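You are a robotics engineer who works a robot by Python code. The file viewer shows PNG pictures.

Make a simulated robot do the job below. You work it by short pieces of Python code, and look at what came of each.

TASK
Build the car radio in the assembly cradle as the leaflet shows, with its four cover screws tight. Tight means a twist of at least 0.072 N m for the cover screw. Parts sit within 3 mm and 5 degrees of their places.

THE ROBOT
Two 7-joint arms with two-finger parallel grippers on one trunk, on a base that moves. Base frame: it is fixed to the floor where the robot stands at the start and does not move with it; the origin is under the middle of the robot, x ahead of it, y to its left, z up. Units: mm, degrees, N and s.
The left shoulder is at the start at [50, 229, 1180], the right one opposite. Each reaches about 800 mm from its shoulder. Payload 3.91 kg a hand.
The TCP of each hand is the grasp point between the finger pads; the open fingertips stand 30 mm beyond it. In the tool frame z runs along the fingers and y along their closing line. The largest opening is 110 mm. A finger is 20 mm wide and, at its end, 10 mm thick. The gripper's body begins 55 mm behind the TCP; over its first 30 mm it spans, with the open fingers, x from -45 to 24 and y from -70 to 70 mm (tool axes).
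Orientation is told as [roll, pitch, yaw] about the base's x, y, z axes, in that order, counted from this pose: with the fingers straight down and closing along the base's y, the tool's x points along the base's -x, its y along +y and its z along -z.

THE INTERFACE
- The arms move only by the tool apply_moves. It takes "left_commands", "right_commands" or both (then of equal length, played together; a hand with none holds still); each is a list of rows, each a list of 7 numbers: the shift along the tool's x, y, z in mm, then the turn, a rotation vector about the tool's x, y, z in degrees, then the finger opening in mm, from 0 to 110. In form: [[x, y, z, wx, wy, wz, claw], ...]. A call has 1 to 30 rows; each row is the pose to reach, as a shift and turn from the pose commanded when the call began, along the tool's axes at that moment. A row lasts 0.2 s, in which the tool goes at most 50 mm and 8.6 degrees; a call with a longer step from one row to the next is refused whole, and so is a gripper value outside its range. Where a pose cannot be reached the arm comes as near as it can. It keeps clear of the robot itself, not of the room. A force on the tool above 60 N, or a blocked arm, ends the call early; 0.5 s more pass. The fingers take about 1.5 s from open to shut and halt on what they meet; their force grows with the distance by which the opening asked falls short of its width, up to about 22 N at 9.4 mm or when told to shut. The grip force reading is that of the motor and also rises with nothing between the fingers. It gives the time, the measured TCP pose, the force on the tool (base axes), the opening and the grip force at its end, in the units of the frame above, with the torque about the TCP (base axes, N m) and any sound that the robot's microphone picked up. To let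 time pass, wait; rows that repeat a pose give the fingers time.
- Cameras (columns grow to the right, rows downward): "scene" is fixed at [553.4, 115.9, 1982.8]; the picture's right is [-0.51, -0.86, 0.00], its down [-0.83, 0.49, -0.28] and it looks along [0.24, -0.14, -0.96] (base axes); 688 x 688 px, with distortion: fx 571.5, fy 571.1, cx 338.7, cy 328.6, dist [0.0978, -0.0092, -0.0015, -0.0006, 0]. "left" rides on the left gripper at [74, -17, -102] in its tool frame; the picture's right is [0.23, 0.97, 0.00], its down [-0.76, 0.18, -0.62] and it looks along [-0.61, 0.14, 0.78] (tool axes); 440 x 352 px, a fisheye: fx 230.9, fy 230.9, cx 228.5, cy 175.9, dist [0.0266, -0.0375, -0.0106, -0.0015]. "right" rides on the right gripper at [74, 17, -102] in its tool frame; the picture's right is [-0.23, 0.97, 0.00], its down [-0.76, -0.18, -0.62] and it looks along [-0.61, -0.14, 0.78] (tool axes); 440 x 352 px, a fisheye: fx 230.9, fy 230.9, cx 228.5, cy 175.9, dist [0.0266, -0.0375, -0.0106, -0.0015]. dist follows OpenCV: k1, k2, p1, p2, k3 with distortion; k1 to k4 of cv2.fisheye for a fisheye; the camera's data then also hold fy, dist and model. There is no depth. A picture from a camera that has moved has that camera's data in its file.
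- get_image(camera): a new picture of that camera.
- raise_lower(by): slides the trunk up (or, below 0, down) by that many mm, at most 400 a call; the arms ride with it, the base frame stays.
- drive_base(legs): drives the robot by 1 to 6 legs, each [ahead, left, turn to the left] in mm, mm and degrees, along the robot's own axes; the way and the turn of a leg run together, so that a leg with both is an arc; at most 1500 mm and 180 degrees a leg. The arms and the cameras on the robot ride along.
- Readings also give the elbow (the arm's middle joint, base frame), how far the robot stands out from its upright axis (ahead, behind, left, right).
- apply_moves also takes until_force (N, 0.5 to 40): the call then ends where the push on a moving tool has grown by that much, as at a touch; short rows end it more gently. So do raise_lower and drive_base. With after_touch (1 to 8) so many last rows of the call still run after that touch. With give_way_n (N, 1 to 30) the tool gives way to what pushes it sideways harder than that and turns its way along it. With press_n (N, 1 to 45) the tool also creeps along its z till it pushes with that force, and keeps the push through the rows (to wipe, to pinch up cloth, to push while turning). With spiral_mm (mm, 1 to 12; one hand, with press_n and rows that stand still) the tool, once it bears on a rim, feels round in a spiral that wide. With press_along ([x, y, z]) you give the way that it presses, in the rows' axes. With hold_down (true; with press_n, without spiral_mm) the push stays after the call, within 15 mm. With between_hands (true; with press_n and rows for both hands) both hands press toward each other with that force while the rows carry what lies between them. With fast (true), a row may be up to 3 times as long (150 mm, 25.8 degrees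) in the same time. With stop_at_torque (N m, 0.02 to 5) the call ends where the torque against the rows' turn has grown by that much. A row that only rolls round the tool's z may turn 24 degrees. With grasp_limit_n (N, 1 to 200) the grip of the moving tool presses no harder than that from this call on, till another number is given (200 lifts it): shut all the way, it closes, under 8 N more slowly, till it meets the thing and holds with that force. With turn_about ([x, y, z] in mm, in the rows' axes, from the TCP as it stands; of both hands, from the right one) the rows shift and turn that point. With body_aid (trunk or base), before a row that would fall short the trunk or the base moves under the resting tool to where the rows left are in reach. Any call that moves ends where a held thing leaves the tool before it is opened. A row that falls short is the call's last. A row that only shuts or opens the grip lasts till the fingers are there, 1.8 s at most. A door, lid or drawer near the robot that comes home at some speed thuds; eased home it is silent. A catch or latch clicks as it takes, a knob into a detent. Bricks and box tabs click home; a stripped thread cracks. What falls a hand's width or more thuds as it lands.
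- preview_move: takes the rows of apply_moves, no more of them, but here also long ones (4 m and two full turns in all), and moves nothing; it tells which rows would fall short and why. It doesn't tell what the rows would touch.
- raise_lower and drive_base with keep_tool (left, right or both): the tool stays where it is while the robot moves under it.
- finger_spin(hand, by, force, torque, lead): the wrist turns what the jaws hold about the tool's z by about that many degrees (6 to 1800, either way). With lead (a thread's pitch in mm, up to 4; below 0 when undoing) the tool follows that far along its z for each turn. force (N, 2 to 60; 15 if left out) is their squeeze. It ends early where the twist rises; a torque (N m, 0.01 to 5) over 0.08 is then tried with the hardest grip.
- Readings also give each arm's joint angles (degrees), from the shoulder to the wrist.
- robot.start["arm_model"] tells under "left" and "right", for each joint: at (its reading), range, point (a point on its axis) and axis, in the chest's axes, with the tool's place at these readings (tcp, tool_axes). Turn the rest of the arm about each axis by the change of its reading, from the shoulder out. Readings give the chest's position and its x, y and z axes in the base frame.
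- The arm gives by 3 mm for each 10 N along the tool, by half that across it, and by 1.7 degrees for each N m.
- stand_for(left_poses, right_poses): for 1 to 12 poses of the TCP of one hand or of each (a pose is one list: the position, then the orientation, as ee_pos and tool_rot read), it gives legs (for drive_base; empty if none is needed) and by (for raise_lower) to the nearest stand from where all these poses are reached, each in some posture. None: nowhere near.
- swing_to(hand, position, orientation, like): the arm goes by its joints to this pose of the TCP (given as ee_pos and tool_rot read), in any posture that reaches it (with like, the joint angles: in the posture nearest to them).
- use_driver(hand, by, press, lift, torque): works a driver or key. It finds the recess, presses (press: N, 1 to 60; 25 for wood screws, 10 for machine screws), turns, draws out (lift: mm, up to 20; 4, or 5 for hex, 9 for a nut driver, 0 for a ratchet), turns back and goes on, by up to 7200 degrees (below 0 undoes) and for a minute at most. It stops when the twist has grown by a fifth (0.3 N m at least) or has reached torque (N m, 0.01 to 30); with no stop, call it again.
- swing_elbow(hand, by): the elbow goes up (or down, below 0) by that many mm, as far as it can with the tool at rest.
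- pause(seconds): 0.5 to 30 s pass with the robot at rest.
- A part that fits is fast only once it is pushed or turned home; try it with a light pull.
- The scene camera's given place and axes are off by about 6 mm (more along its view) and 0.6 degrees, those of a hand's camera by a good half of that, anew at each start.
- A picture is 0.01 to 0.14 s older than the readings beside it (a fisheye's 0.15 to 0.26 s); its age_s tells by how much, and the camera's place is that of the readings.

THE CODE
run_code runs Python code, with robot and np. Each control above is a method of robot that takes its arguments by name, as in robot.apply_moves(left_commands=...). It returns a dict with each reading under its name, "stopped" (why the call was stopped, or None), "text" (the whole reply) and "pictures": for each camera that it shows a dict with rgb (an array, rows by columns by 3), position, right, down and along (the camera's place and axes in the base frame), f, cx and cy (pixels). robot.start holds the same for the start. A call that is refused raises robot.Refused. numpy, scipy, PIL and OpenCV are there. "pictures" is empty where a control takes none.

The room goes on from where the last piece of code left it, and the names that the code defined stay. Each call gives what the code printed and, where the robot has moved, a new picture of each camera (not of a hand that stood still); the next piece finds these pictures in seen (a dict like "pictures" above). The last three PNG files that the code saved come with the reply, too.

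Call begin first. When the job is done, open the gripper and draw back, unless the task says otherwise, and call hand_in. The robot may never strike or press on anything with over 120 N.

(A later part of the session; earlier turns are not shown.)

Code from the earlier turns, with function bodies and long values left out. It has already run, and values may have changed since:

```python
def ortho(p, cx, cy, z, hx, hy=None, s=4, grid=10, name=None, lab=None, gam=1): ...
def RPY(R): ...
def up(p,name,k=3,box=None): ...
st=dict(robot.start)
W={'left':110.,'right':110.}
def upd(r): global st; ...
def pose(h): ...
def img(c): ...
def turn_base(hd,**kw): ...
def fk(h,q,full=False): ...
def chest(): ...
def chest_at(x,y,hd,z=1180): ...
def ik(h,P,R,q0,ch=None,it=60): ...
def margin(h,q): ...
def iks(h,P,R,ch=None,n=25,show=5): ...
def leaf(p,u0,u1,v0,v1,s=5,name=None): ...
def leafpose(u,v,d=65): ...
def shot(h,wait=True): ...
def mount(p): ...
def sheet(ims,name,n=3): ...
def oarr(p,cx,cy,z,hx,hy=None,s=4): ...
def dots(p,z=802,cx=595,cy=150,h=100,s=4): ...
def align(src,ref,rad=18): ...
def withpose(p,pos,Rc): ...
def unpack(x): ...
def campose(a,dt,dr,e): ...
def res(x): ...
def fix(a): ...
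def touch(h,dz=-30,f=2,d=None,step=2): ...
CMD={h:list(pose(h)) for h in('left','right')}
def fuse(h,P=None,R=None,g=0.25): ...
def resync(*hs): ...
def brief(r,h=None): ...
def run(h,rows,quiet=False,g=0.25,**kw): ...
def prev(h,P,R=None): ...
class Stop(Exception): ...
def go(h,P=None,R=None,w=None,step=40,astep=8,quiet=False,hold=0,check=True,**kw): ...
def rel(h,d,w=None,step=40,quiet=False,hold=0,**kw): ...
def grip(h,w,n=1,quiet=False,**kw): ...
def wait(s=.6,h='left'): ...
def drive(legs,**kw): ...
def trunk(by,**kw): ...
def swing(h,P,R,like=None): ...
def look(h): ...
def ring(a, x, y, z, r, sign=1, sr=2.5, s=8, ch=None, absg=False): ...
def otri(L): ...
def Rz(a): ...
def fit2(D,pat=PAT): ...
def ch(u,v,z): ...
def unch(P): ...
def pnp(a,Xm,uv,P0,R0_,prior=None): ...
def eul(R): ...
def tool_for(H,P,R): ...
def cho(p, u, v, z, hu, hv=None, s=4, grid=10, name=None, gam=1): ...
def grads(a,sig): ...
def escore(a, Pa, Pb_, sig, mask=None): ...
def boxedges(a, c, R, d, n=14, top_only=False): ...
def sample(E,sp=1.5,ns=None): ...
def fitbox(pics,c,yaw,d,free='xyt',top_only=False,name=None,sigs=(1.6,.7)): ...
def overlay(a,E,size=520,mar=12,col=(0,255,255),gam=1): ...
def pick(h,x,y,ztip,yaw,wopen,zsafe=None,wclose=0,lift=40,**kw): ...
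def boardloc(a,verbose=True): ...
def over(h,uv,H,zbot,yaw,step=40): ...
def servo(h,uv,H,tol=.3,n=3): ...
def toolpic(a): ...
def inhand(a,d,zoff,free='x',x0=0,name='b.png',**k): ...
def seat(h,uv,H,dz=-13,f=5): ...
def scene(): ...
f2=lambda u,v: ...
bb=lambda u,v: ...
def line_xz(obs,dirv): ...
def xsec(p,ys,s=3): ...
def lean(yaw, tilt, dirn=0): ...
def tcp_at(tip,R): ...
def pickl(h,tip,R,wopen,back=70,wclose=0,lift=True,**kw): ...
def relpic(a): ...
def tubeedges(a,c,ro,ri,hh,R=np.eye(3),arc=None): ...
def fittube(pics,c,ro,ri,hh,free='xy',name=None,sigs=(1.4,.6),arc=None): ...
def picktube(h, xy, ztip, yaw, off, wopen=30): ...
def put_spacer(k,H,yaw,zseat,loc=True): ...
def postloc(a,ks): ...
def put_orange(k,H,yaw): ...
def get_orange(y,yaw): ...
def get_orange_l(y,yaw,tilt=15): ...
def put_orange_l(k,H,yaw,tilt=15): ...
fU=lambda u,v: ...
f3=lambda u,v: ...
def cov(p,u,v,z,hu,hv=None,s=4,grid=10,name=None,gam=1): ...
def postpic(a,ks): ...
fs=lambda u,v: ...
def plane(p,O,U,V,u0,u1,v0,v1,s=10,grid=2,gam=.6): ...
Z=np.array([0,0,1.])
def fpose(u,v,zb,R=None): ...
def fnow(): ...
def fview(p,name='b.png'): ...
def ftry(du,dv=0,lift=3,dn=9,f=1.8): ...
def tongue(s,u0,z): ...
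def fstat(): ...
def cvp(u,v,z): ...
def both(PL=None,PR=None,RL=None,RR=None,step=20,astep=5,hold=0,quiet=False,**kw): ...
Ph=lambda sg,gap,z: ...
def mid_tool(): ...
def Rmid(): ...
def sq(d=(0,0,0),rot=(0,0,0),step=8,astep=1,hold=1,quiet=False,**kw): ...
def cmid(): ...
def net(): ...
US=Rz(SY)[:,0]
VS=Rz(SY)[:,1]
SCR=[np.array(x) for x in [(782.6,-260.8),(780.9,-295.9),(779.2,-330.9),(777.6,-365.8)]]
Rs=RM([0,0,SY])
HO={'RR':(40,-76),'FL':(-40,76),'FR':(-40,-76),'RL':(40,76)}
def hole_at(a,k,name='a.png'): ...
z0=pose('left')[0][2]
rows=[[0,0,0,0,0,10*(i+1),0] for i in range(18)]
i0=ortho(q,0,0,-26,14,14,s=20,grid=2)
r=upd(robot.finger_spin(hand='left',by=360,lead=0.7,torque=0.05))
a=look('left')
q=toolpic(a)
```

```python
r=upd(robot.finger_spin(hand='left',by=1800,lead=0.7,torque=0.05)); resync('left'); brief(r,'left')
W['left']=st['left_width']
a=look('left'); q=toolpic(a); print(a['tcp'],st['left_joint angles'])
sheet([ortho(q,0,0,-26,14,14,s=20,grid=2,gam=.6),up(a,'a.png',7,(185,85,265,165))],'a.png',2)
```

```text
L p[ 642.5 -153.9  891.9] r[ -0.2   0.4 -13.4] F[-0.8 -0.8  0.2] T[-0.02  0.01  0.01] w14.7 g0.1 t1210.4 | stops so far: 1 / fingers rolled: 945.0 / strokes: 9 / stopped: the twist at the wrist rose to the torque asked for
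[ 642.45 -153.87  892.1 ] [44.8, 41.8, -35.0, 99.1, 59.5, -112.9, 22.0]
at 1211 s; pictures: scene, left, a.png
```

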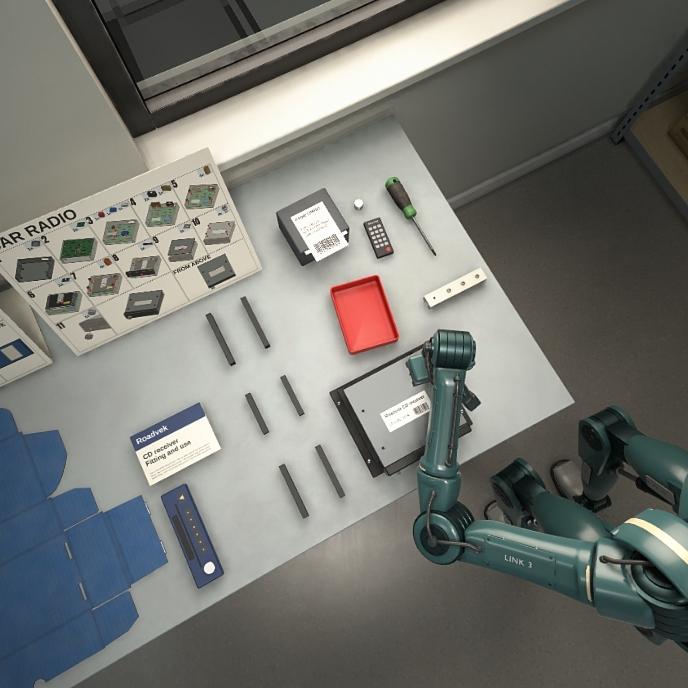

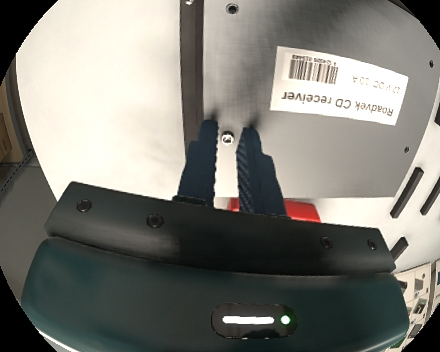

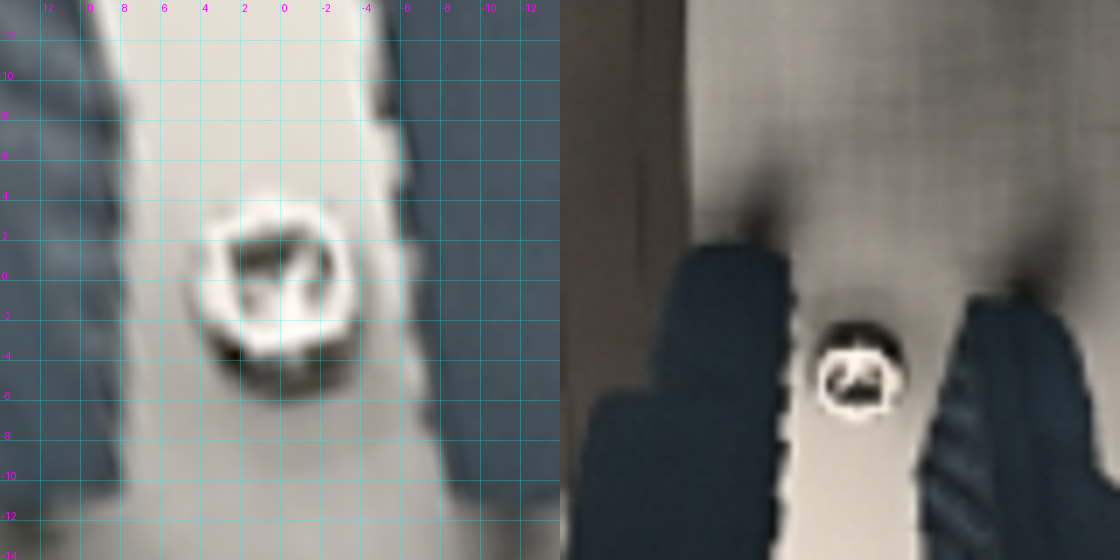

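```python
def tq(h='left',n=8):
    T=[];F=[]
    for i in range(n):
        r=upd(robot.pause(seconds=.5)); T.append(st[h+'_wrist_torque']); F.append(st[h+'_mean force'])
    return np.mean(T,0),np.mean(F,0),np.std(T,0)
rel('left',[0,0,1.5],step=3,quiet=True)
r=rel('left',[0,0,-4],step=.3,until_force=1.8); ztouch=CMD['left'][0][2]
rel('left',[0,0,0.7],hold=1,quiet=True)
T0,F0,sd=tq(n=12); print('free',T0.round(3),F0,sd.round(3))
grip('left',0,2)
T,F,sd=tq(); print('grip',(T-T0).round(3),F)
tot=0
for i in range(12):
    run('left',[[0,0,0,0,0,3,0]]*2,quiet=True); tot+=3
    T,F,sd=tq(n=6); print(tot,(T-T0).round(3),F,st['left_width'])
    if T[2]-T0[2]>0.095: break
```

```text
L p[ 642.3 -154.9  891.2] r[ -0.2   0.4 -13.4] F[-0.4  0.1 -0.8] T[-0.01  0.01  0.  ] w14.7 g0.1 t1214.3 | stops so far: 1 / stopped in row 12 (left hand): the force on the tool changed by as much as was asked
free [ 0.01 -0.   -0.  ] [-0.04 -0.07  0.02] [0.02 0.01 0.02]
L p[ 642.1 -154.1  891.1] r[ -0.2   0.4 -13.4] F[ 0.1 -0.4 -0.3] T[-0.01  0.03  0.  ] w7.8 g22.4 t1221.7 | stops so far: 1
grip [ 0.01 -0.03 -0.01] [-0.09  0.15  0.62]
3 [0.01 0.02 0.02] [0.01 0.05 0.09] 7.8
6 [ 0.   -0.    0.03] [-0.02 -0.    0.2 ] 7.8
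9 [ 0.01 -0.    0.  ] [-0.21  0.03  0.16] 7.8
12 [ 0.01 -0.    0.03] [0.08 0.07 0.08] 7.8
15 [-0.02  0.02  0.01] [-0.06  0.4   0.08] 7.8
18 [0.   0.01 0.04] [-0.22  0.05  0.  ] 7.8
21 [-0.02  0.    0.03] [-0.08  0.04  0.1 ] 7.8
24 [-0.02 -0.01  0.01] [-0.09 -0.12  0.19] 7.8
27 [-0.01 -0.01 -0.01] [-0.15  0.07  0.17] 7.9
30 [ 0.   -0.01  0.02] [0.15 0.04 0.13] 7.9
33 [0.01 0.02 0.01] [-0.06 -0.05 -0.1 ] 7.9
36 [ 0.02 -0.01  0.01] [-0.07  0.06 -0.08] 7.9
at 1268 s; pictures: scene, left
```

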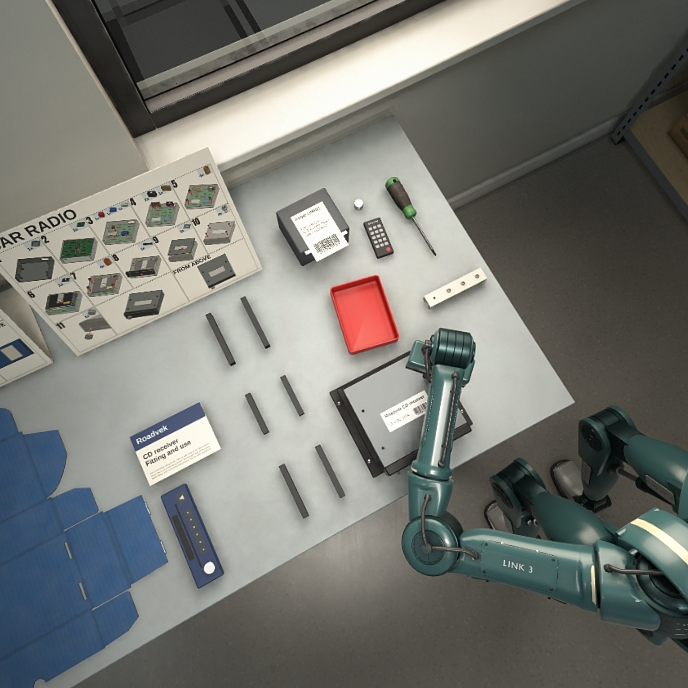

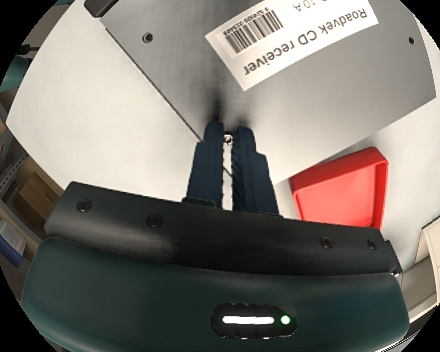

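```python
grip('left',20,2,quiet=True)
rel('left',[0,0,40],step=10,quiet=True)
go('left',None,Rs,astep=8,quiet=True)
print(st['left_joint angles'],st['left_elbow'])
r=upd(robot.swing_elbow(hand='left',by=120)); resync('left'); print(st['left_joint angles'],st['left_elbow'])
def scr_approach(i):
    go('left',[*SCR[i],930],Rs,w=22,step=30,quiet=True)
    go('left',[*SCR[i],858],Rs,step=12,hold=1,quiet=True)
    r=rel('left',[0,0,-11],step=.5,until_force=2)
    a=look('left'); q=toolpic(a)
    sheet([ortho(q,0,0,-26,14,14,s=20,grid=2),up(a,'a.png',7,(185,95,265,175))],'a.png',2)
    return a
SCR=[x+[0.9,-1.0] for x in SCR]
a=scr_approach(1)
```

```text
[63.3, 51.6, -56.3, 100.4, 75.8, -104.3, 39.8] [415.1, 30.8, 1050.7]
[102.3, 54.8, -109.0, 100.4, 95.4, -79.9, 41.5] [418.0, 40.0, 1172.1]
L p[ 782.1 -296.5  849.7] r[-0.1 -0.1 -2.9] F[-0.3 -1.  -0.2] T[-0.01  0.04  0.  ] w21.6 g0.0 t1281.9 | stops so far: 1 / stopped in row 20 (left hand): the force on the tool changed by as much as was asked
at 1282 s; pictures: scene, left, a.png
```

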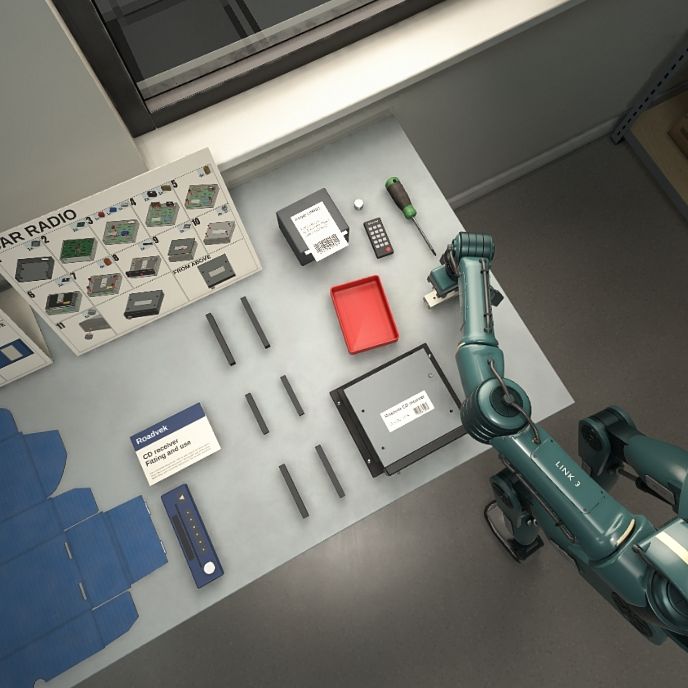

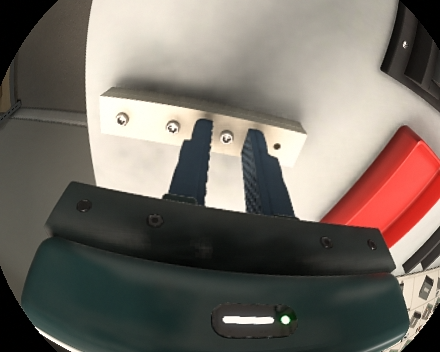

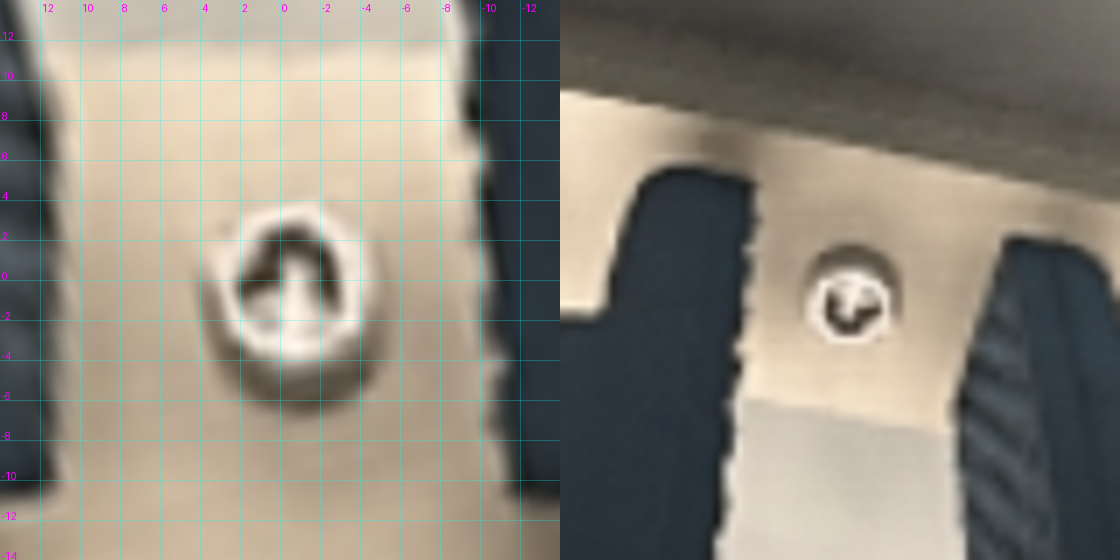

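```python
def scr_take(dx,dy,k):
    rel('left',dx*US+dy*VS+[0,0,0.5],step=3,hold=1,quiet=True)
    grip('left',13,2,quiet=True); r=grip('left',0,2)
    assert 6.5<st['left_width']<10
    r=rel('left',[0,0,14],step=1,until_force=4,quiet=True)
    assert not r['stopped']
    rel('left',[0,0,70],step=15,quiet=True)
    go('left',ch(*HO[k],935),Rs,step=30,quiet=True)
    go('left',ch(*HO[k],916),Rs,step=10,hold=2)
    a=look('left'); c,sc,im=hole_at(a,k); print(unch(c),sc,'rel',c-a['tcp'])
    q=toolpic(a)
    sheet([im,ortho(q,0,0,-26,14,14,s=20,grid=2),plane(q,[0,0,0],np.array([0,-1.,0]),Z,-14,14,-52,-24,s=20,grid=2)],'a.png',3)
    print(st['left_joint angles'],st["left joints allow a turn about the tool's z of"])
    return c-a['tcp']
dd=scr_take(0,-0.6,'FL')
```

```text
L p[ 782.4 -296.6  849.7] r[ 0.   0.3 -2.7] F[ 0.3 -0.1  0.1] T[-0.02  0.02 -0.01] w8.1 g22.9 t1284.5 | stops so far: 1
L p[568.9   0.1 916.6] r[ 0.3  0.  -2.7] F[-0.1  0.5  0.6] T[ 0.03  0.02 -0.02] w8.1 g22.0 t1293.2 | stops so far: 1
[-39.64  75.02 861.5 ] 3.724117633966763 rel [ -0.28  -0.04 -55.25]
[97.9, 82.0, -104.3, 105.3, 89.2, -83.5, 20.8] [190.0, -150.0]
at 1294 s; pictures: scene, left, a.png
```

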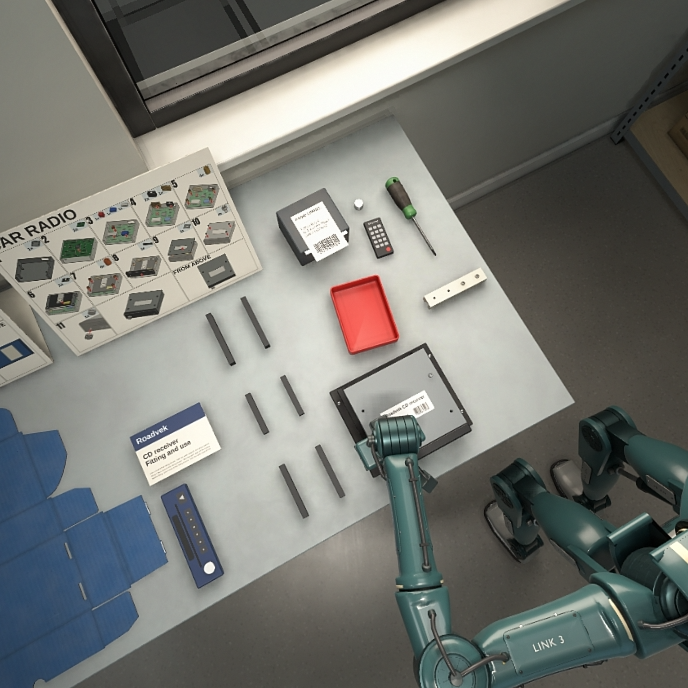

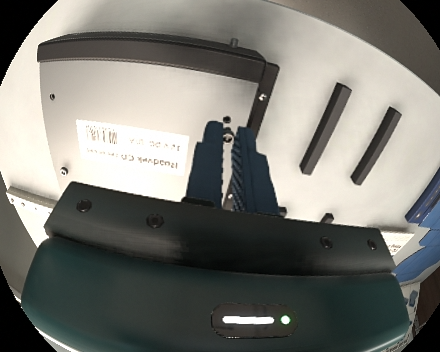

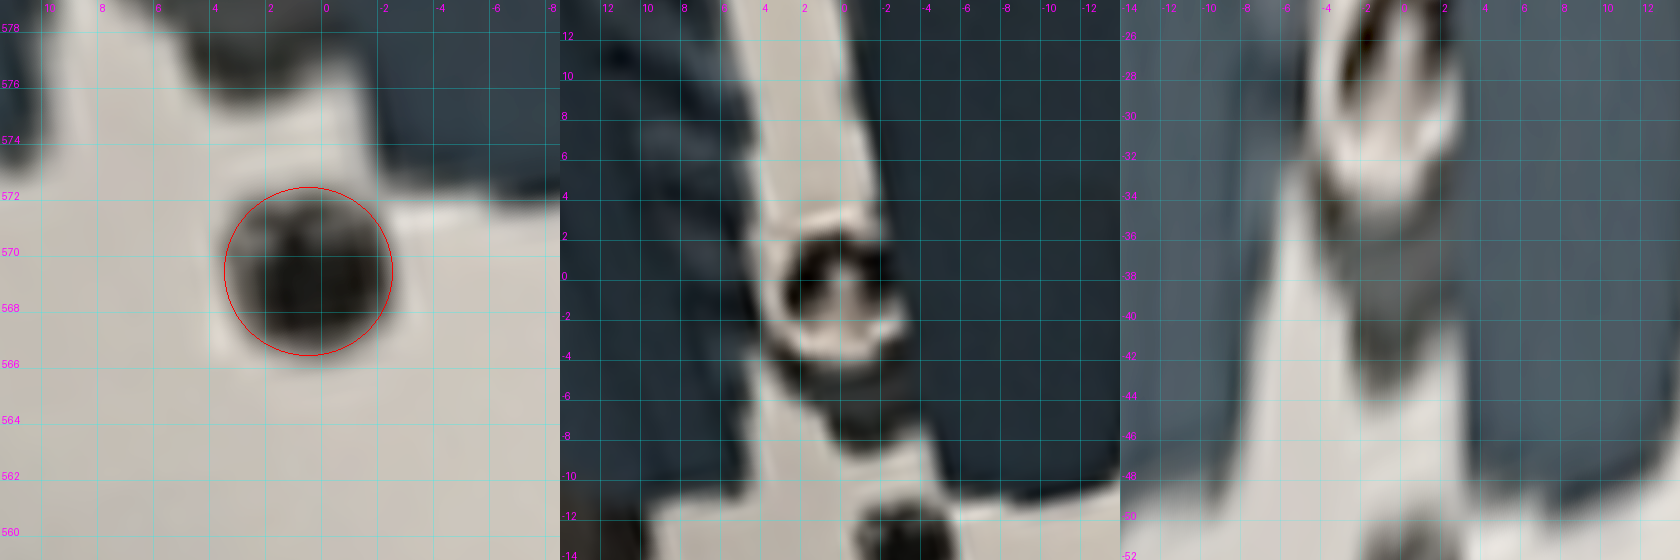

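```python
def scr_set(dd):
    rel('left',[dd[0]+.1,dd[1]-.1,-10],step=4,hold=1,quiet=True)
    r=rel('left',[0,0,-13],step=.5,until_force=2.5)
    z0=pose('left')[0][2]
    if z0>899.2: print('too high'); return False
    r=run('left',[[0,0,0,0,0,10*(i+1),0] for i in range(16)],press_n=2.5,stop_at_torque=0.08)
    print('dz',pose('left')[0][2]-z0)
    r=rel('left',[0,0,4],step=.25,until_force=3)
    print('dz',pose('left')[0][2]-z0)
    return bool(r['stopped'])
def scr_view():
    a=look('left'); q=toolpic(a); print(a['tcp'],st['left_joint angles'])
    sheet([ortho(q,0,0,-26,14,14,s=20,grid=2,gam=.7),up(a,'a.png',7,(185,85,265,165))],'a.png',2)
ok=scr_set(dd); print(ok)
if ok:
    grip('left',18,2,quiet=True)
    run('left',[[0,0,0,0,0,-20*(i+1),18] for i in range(8)]+[[0,0,0,0,0,-160,18]])
scr_view()
```

```text
L p[567.4   0.7 897.7] r[ 0.2  0.  -2.7] F[ 0.9 -1.9 -0.8] T[-0.01 -0.02  0.  ] w8.1 g21.8 t1299.8 | stops so far: 1 / stopped in row 23 (left hand): the force on the tool changed by as much as was asked
L p[567.4   0.5 893.4] r[   0.    -0.2 -162.8] F[-1.3 -2.1  2.2] T[-0.05  0.05  0.02] w8.1 g22.3 t1303.5 | stops so far: 1
dz -4.300000000000068
L p[567.5   0.5 893.4] r[   0.     0.  -162.8] F[ 0.8 -0.4 -0.4] T[-0.07 -0.01  0.01] w8.1 g21.6 t1305.9 | stops so far: 1 / stopped in row 10 (left hand): the force on the tool changed by as much as was asked
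dz -4.300000000000068
True
L p[568.7   1.4 894.3] r[ 0.3  0.1 -2.6] F[0.7 0.3 0.4] T[-0.02  0.04  0.02] w17.9 g0.0 t1308.9 | stops so far: 1
[568.55   1.65 894.64] [78.4, 81.7, -87.7, 104.7, 85.8, -81.7, 21.1]
at 1309 s; pictures: scene, left, a.png
```

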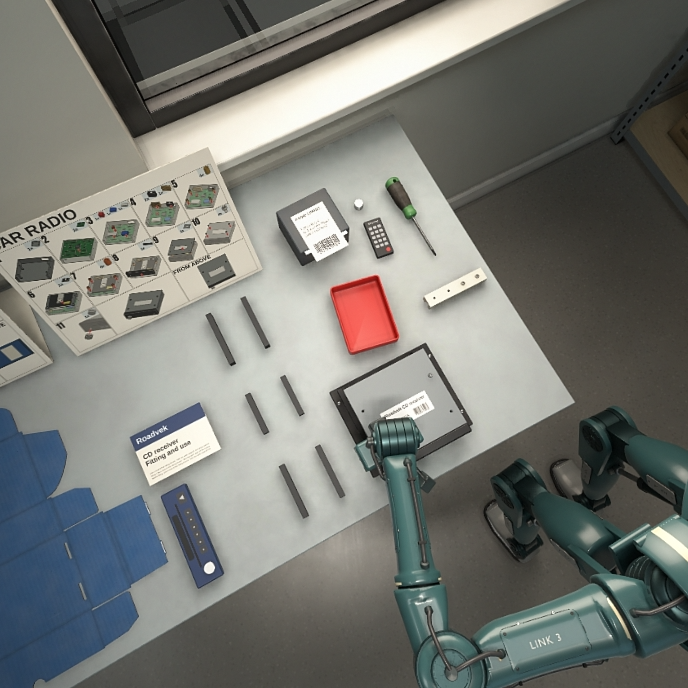

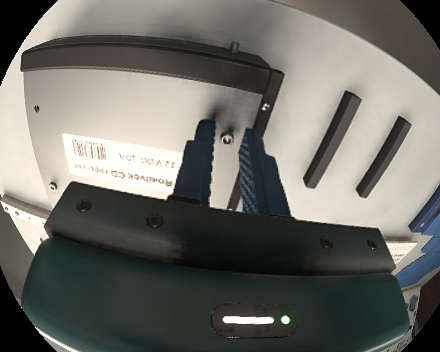

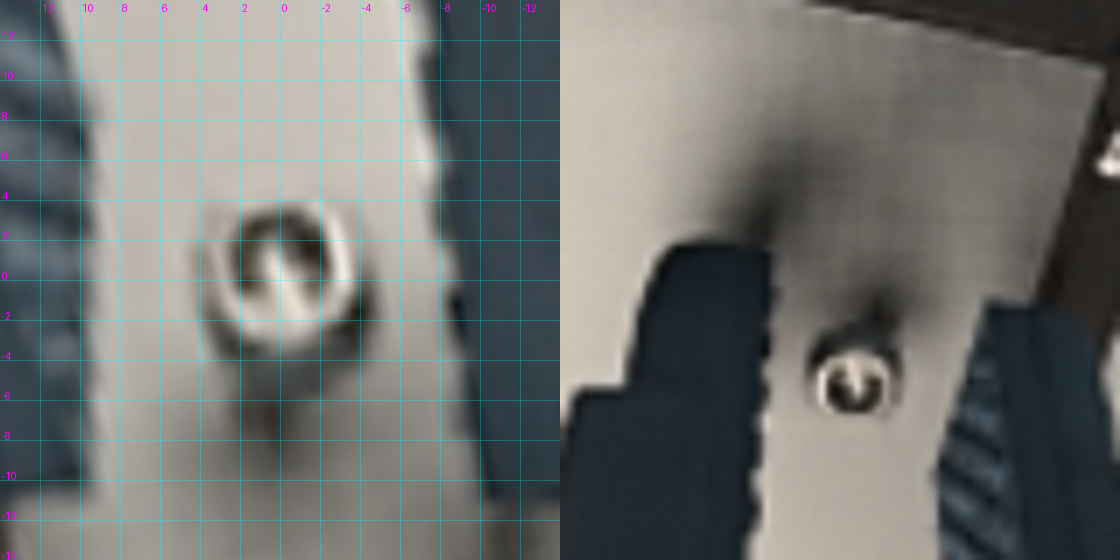

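```python
def scr_spin(by=1080,zstart=895.2):
    go('left',[*CMD['left'][0][:2],zstart],step=3,quiet=True)
    r=upd(robot.finger_spin(hand='left',by=by,lead=0.7,torque=0.05)); resync('left'); brief(r,'left')
    grip('left',22,2,quiet=True)
    rel('left',[0,0,40],step=10,quiet=True)
    y=RPY(CMD['left'][1])[2]; q7=st['left_joint angles'][6]
    if q7<-60:
        n=6; run('left',[[0,0,0,0,0,-15*(i+1),22] for i in range(n)],quiet=True)
    go('left',None,Rs,astep=8,quiet=True)
    print(st['left_joint angles'],st['left_elbow'])
    dz=1120-st['left_elbow'][2]
    if dz>25: r=upd(robot.swing_elbow(hand='left',by=float(dz))); resync('left'); print(st['left_joint angles'],st['left_elbow'])
scr_spin()
a=scr_approach(2)
```

```text
L p[568.2   0.5 893.9] r[ 0.8 -0.3 -3.6] F[-0.7 -0.5  0.1] T[ 0.    0.02 -0.01] w14.9 g0.1 t1370.4 | stops so far: 1 / fingers rolled: 1080.0 / strokes: 8
[35.4, 76.9, -30.7, 105.4, 80.9, -98.1, 19.4] [286.3, 96.7, 1087.8]
[53.1, 80.8, -52.2, 105.4, 84.9, -92.7, 20.2] [285.4, 97.4, 1114.3]
L p[ 780.7 -332.1  849.9] r[-0.1 -0.2 -2.8] F[ 0.1 -0.8  0.3] T[ 0.02 -0.01  0.  ] w21.9 g0.1 t1384.1 | stops so far: 1 / stopped in row 23 (left hand): the force on the tool changed by as much as was asked
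at 1385 s; pictures: scene, left, a.png
```

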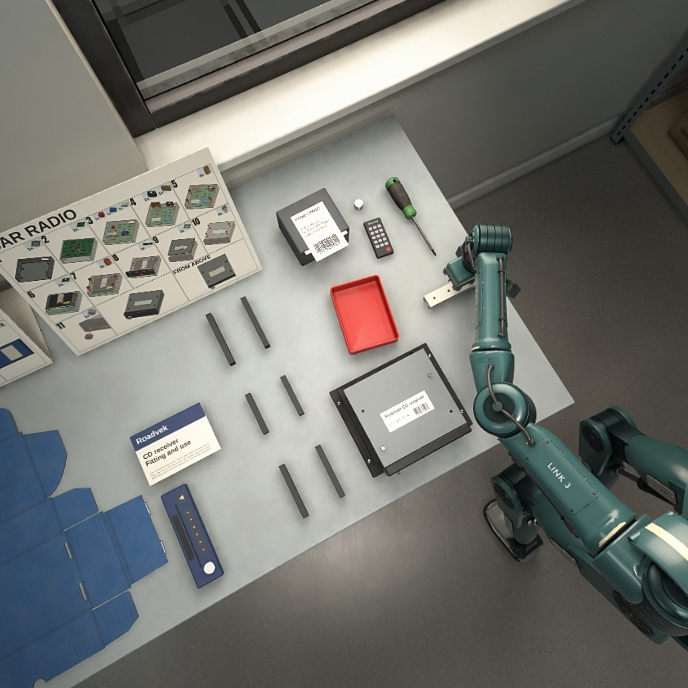

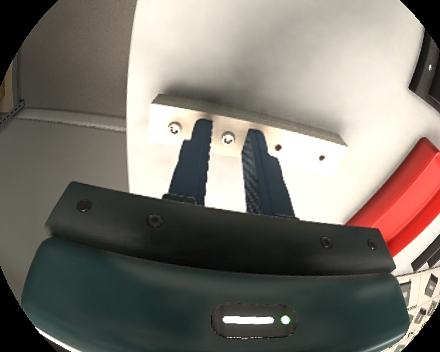

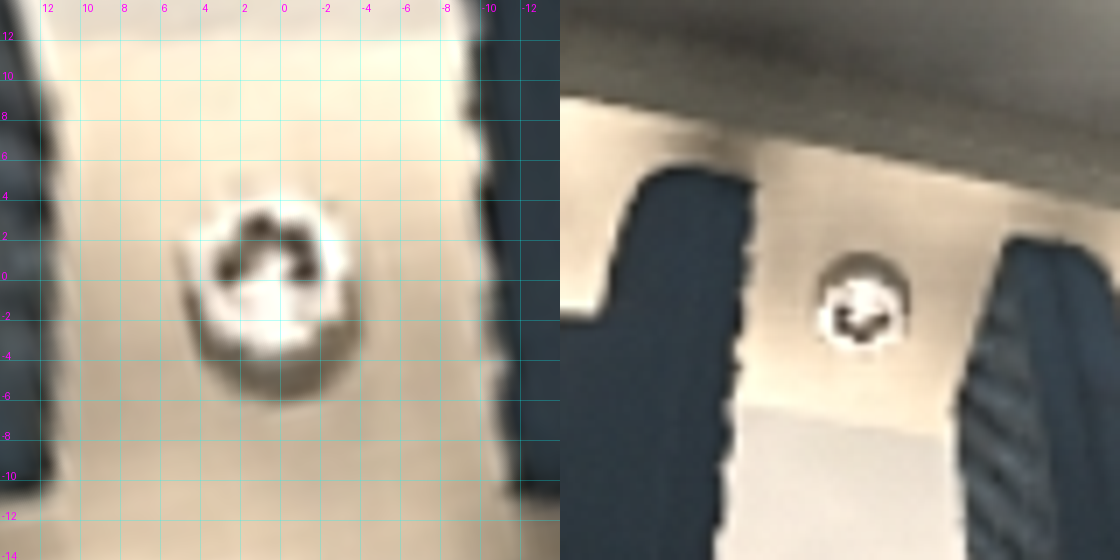

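```python
dd=scr_take(0.4,0.4,'FR')
```

```text
L p[ 780.8 -331.8  849.9] r[-0.1 -0.2 -2.8] F[0.8 0.1 0.1] T[ 0.01 -0.01  0.02] w8.2 g22.0 t1386.7 | stops so far: 1
L p[ 562.5 -149.7  915.7] r[ 0.3 -0.1 -2.7] F[-0.5 -1.1  0.5] T[ 0.   -0.02  0.01] w8.2 g21.7 t1394.7 | stops so far: 1
[-39.43 -76.22 861.5 ] 3.35004000077013 rel [  0.24  -0.56 -55.18]
[60.6, 64.8, -62.4, 118.9, 79.6, -96.3, 48.2] [220.0, -120.0]
at 1395 s; pictures: scene, left, a.png
```

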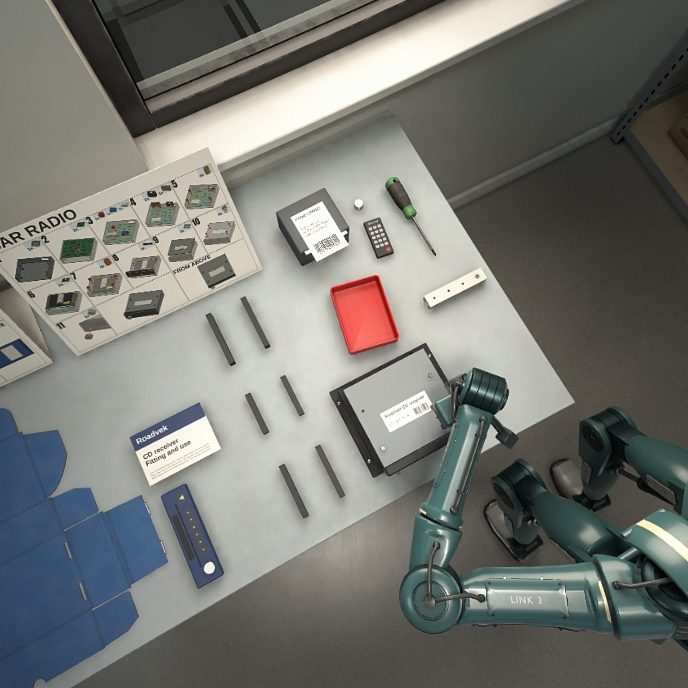

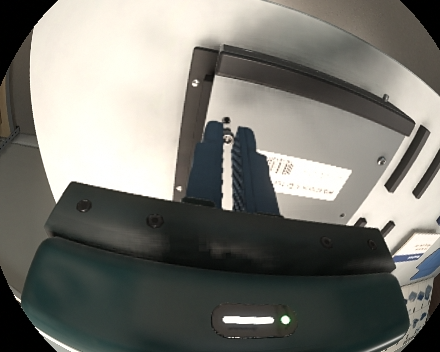

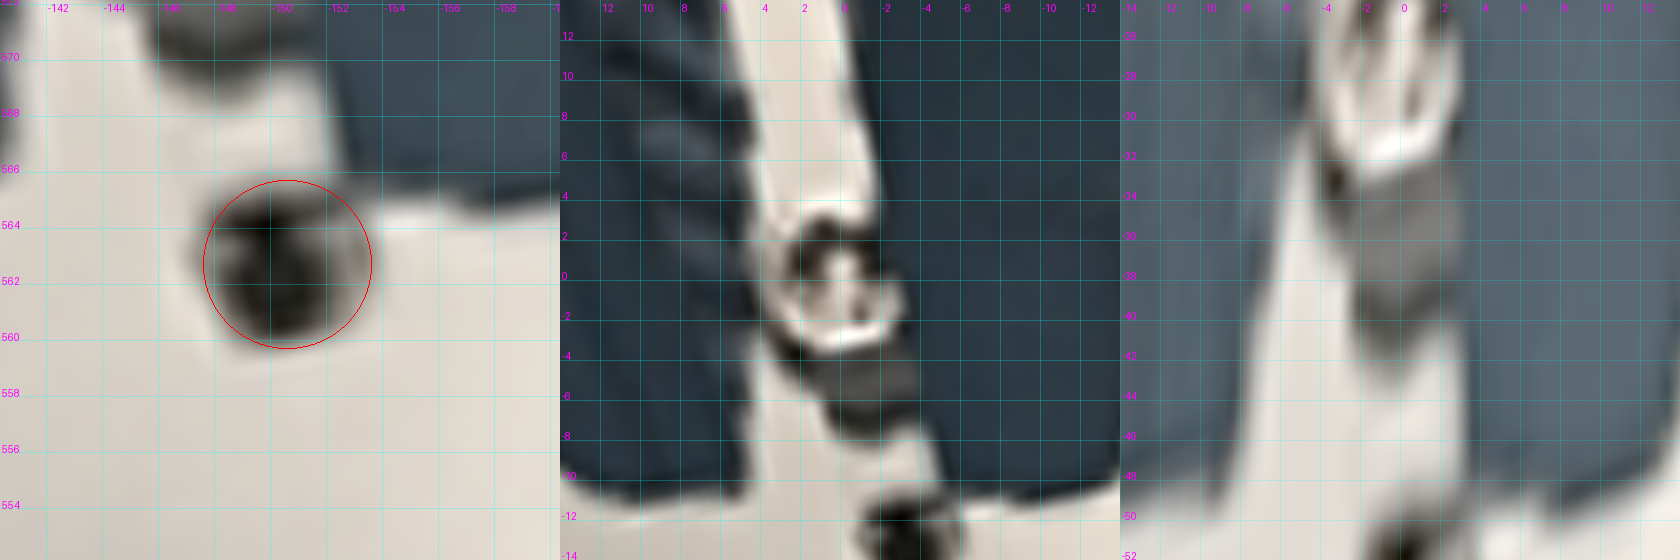

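```python
ok=scr_set(dd+[-.5,0.1,0]); print(ok)
if ok:
    grip('left',18,2,quiet=True)
    run('left',[[0,0,0,0,0,-20*(i+1),18] for i in range(8)]+[[0,0,0,0,0,-160,18]])
scr_view()
```

```text
L p[ 561.5 -152.2  898.8] r[ 0.3 -0.1 -2.7] F[0.9 0.5 0.2] T[-0.02  0.01  0.  ] w8.2 g21.9 t1400.3 | stops so far: 1 / stopped in row 18 (left hand): the force on the tool changed by as much as was asked
L p[ 561.6 -152.4  898.7] r[   0.    -0.3 -162.7] F[ 0.5 -0.3  2.6] T[ 0.02 -0.03 -0.02] w8.2 g22.1 t1404.0 | stops so far: 1
dz -0.09999999999990905
L p[ 562.1 -152.1  901.6] r[   0.1   -0.3 -162.5] F[0.  0.1 0. ] T[ 0.01 -0.01  0.01] w8.2 g22.0 t1407.4 | stops so far: 1
dz 2.800000000000068
False
[ 561.71 -151.96  901.65] [61.8, 65.1, -66.6, 118.5, 79.0, -93.3, -111.4]
at 1408 s; pictures: scene, left, a.png
```

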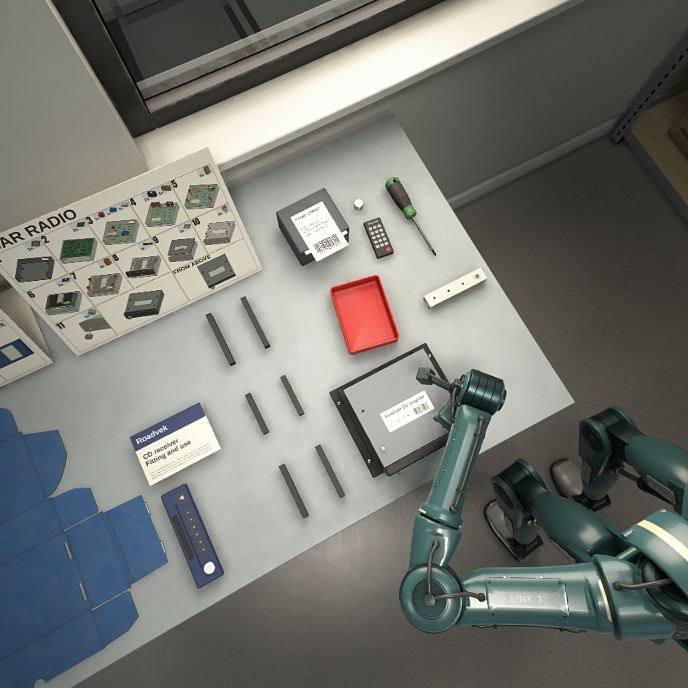

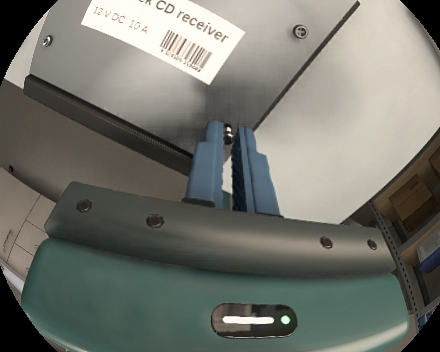

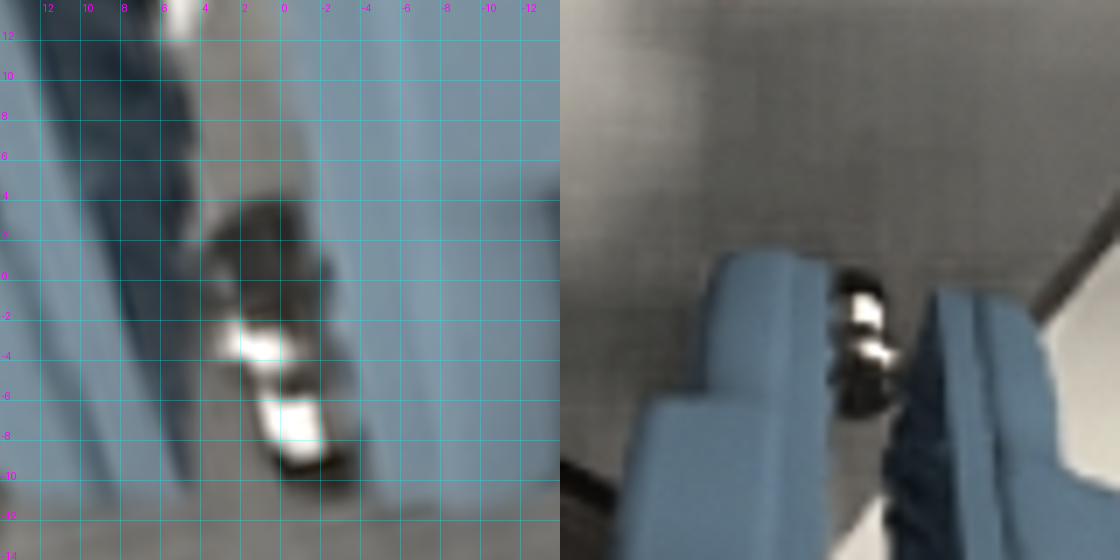

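```python
rel('left',[0,0,14],step=2,quiet=True)
run('left',[[0,0,0,0,0,-20*(i+1),0] for i in range(8)]+[[0,0,0,0,0,-160,0]])
a=look('left'); c,sc,im=hole_at(a,'FR'); print(unch(c),sc,'rel',c-a['tcp'])
q=toolpic(a)
sheet([im,ortho(q,0,0,-26,14,14,s=20,grid=2),plane(q,[0,0,0],np.array([0,-1.,0]),Z,-14,14,-52,-24,s=20,grid=2)],'a.png',3)
up(a,'b.png',10,(200,105,255,160))
```

```text
L p[ 562.3 -152.4  917.7] r[-0.1  0.  -2.8] F[ 1.  -0.2 -0.6] T[-0.02 -0.02  0.02] w8.2 g21.5 t1412.5 | stops so far: 1
[-39.99 -76.31 861.5 ] 3.6235280634405704 rel [ -0.02   1.59 -56.  ]
at 1413 s; pictures: scene, left, a.png, b.png
```

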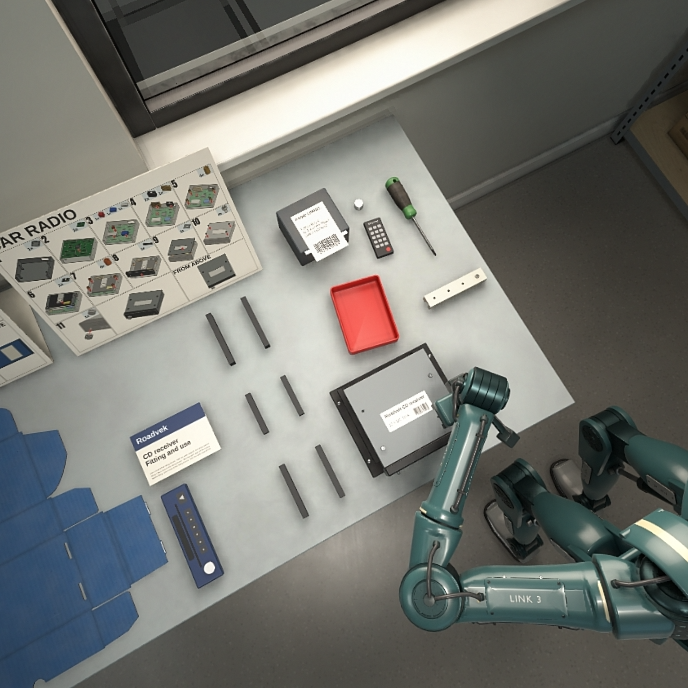

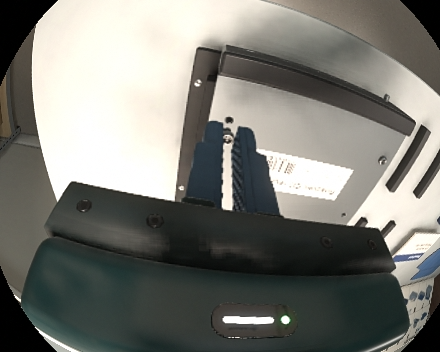

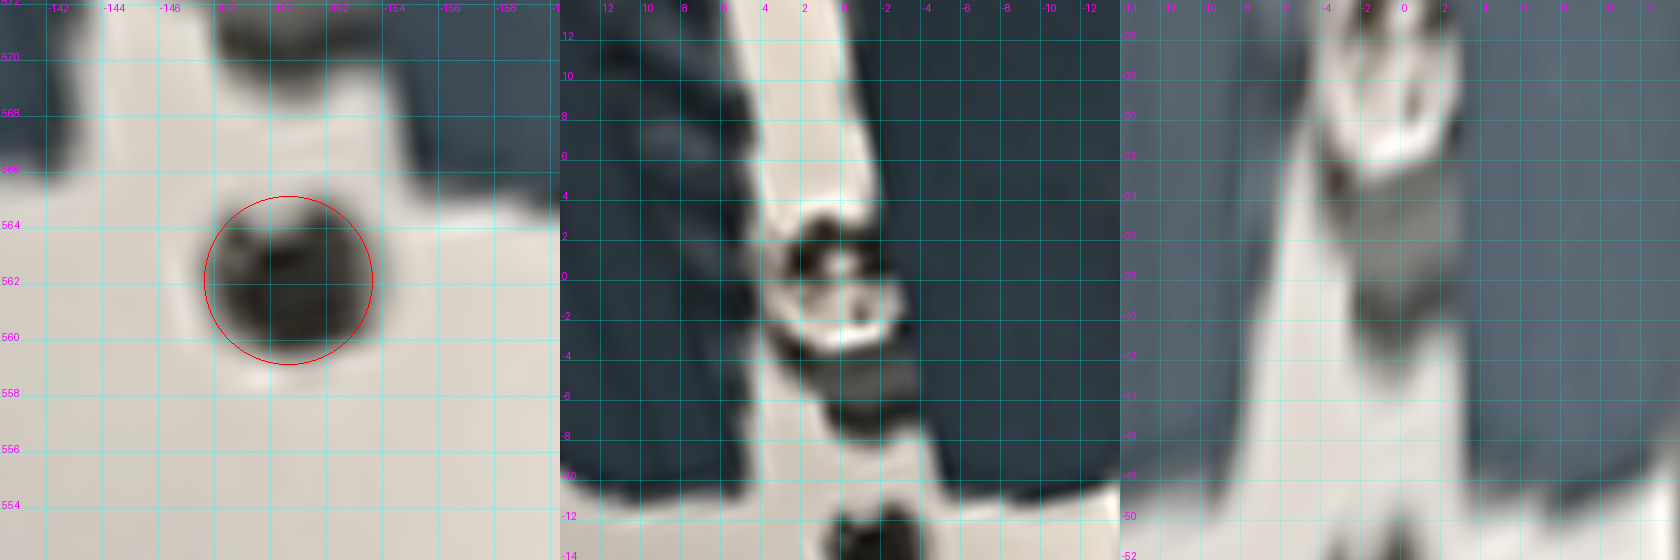

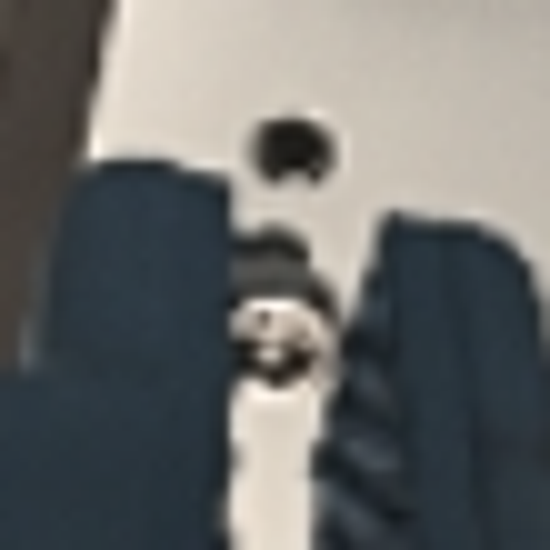

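```python
def scr_align(k,dd,off=(0,0)):
    for it in range(3):
        e=dd[:2]-np.array(off)
        if it and np.abs(e).max()<.45: break
        rel('left',[e[0],e[1],-2],step=4,hold=2,quiet=True)
        a=look('left'); c,sc,im=hole_at(a,k); dd=c-a['tcp']; print(unch(c),sc,'rel',dd)
    im.save('b.png')
    return dd
def scr_set2():
    r=rel('left',[0,0,893-CMD['left'][0][2]],step=.8,until_force=2.5)
    z0=pose('left')[0][2]
    if z0>898.2:
        print('on rim; spiral'); r=run('left',[[0,0,0,0,0,0,0]]*3,press_n=4,spiral_mm=2)
    z0=pose('left')[0][2]
    r=run('left',[[0,0,0,0,0,10*(i+1),0] for i in range(16)],press_n=2.5,stop_at_torque=0.08)
    print('dz',pose('left')[0][2]-z0)
    r=rel('left',[0,0,4],step=.25,until_force=3)
    print('dz',pose('left')[0][2]-z0)
    ok=bool(r['stopped'])
    if ok:
        grip('left',18,2,quiet=True)
        run('left',[[0,0,0,0,0,-20*(i+1),18] for i in range(8)]+[[0,0,0,0,0,-160,18]])
    scr_view(); return ok
dd=scr_align('FR',c-a['tcp'],(0.2,0.1))
print(scr_set2())
```

```text
[-39.76 -77.12 861.5 ] 3.659872693334846 rel [  0.92  -0.67 -54.18]
[-39.78 -76.68 861.5 ] 3.574244786772954 rel [  0.55   0.87 -52.22]
[-39.67 -76.3  861.5 ] 3.6443677091665037 rel [ -0.01  -0.14 -50.02]
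L p[ 561.8 -151.4  893.8] r[-0.1  0.2 -2.8] F[-0.5  0.3  0.4] T[-0.01  0.05  0.  ] w8.2 g21.9 t1421.7 | stops so far: 1 / stopped in row 23 (left hand): the force on the tool changed by as much as was asked
L p[ 561.7 -151.4  893.4] r[  -0.2    0.  -162.8] F[-0.6 -0.5  2.6] T[-0.01  0.02 -0.01] w8.2 g21.6 t1425.4 | stops so far: 1
dz -0.39999999999997726
L p[ 561.8 -151.4  893.4] r[  -0.2   -0.1 -162.6] F[-0.6  0.8  0. ] T[0.04 0.04 0.01] w8.2 g22.2 t1427.1 | stops so far: 1 / stopped in row 6 (left hand): the force on the tool changed by as much as was asked
dz -0.39999999999997726
L p[ 563.1 -149.8  891.6] r[ 0.   0.1 -2.5] F[ 0.5 -0.3 -0.4] T[-0.04 -0.03 -0.04] w18.1 g0.0 t1430.5 | stops so far: 1
[ 562.81 -150.12  892.02] [52.4, 63.3, -56.9, 118.1, 75.3, -96.1, 46.8]
True
at 1431 s; pictures: scene, left, b.png, a.png
```

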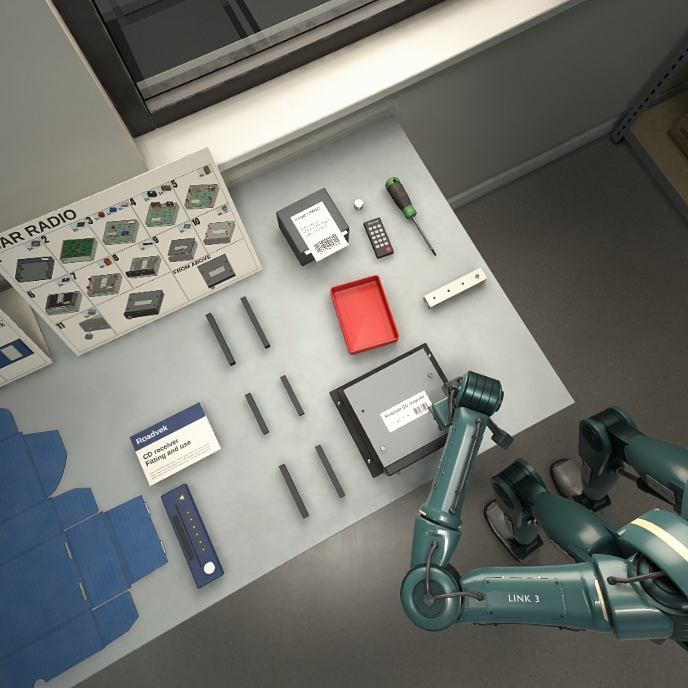

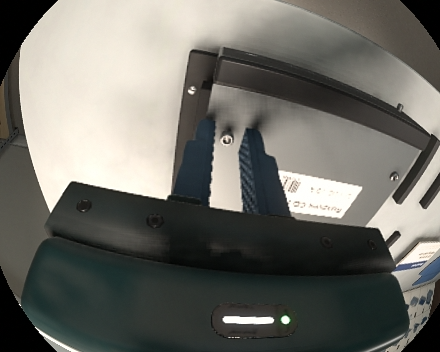

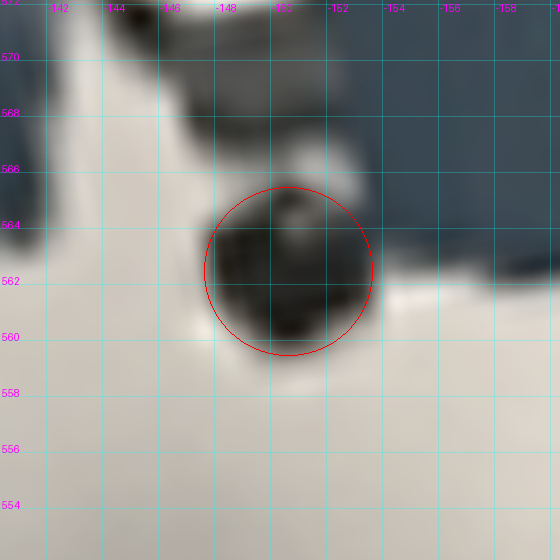

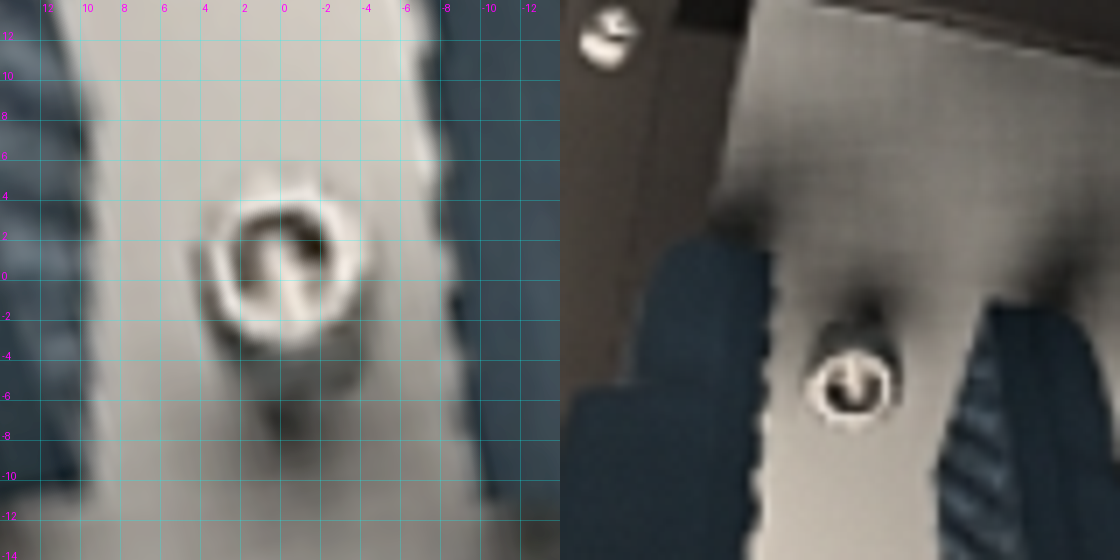

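```python
scr_spin(zstart=894.6)
a=scr_approach(3)
```

```text
L p[ 562.  -151.1  893.3] r[ -0.3  -0.6 176.4] F[ 0.1 -0.2  0.5] T[-0.02 -0.01 -0.02] w14.5 g0.2 t1484.7 | stops so far: 1 / fingers rolled: 1080.0 / strokes: 7
[50.9, 60.8, -46.4, 119.3, 77.8, -105.3, 47.8] [362.0, 58.0, 1045.3]
[82.3, 67.2, -83.6, 119.3, 87.0, -90.6, 49.7] [361.1, 75.2, 1119.0]
L p[ 778.4 -365.9  850.6] r[ 0.4 -0.1 -3. ] F[-1.1  0.   1.2] T[0.03 0.02 0.03] w21.5 g0.0 t1501.4 | stops so far: 1 / stopped in row 19 (left hand): the force on the tool changed by as much as was asked
at 1502 s; pictures: scene, left, a.png
```

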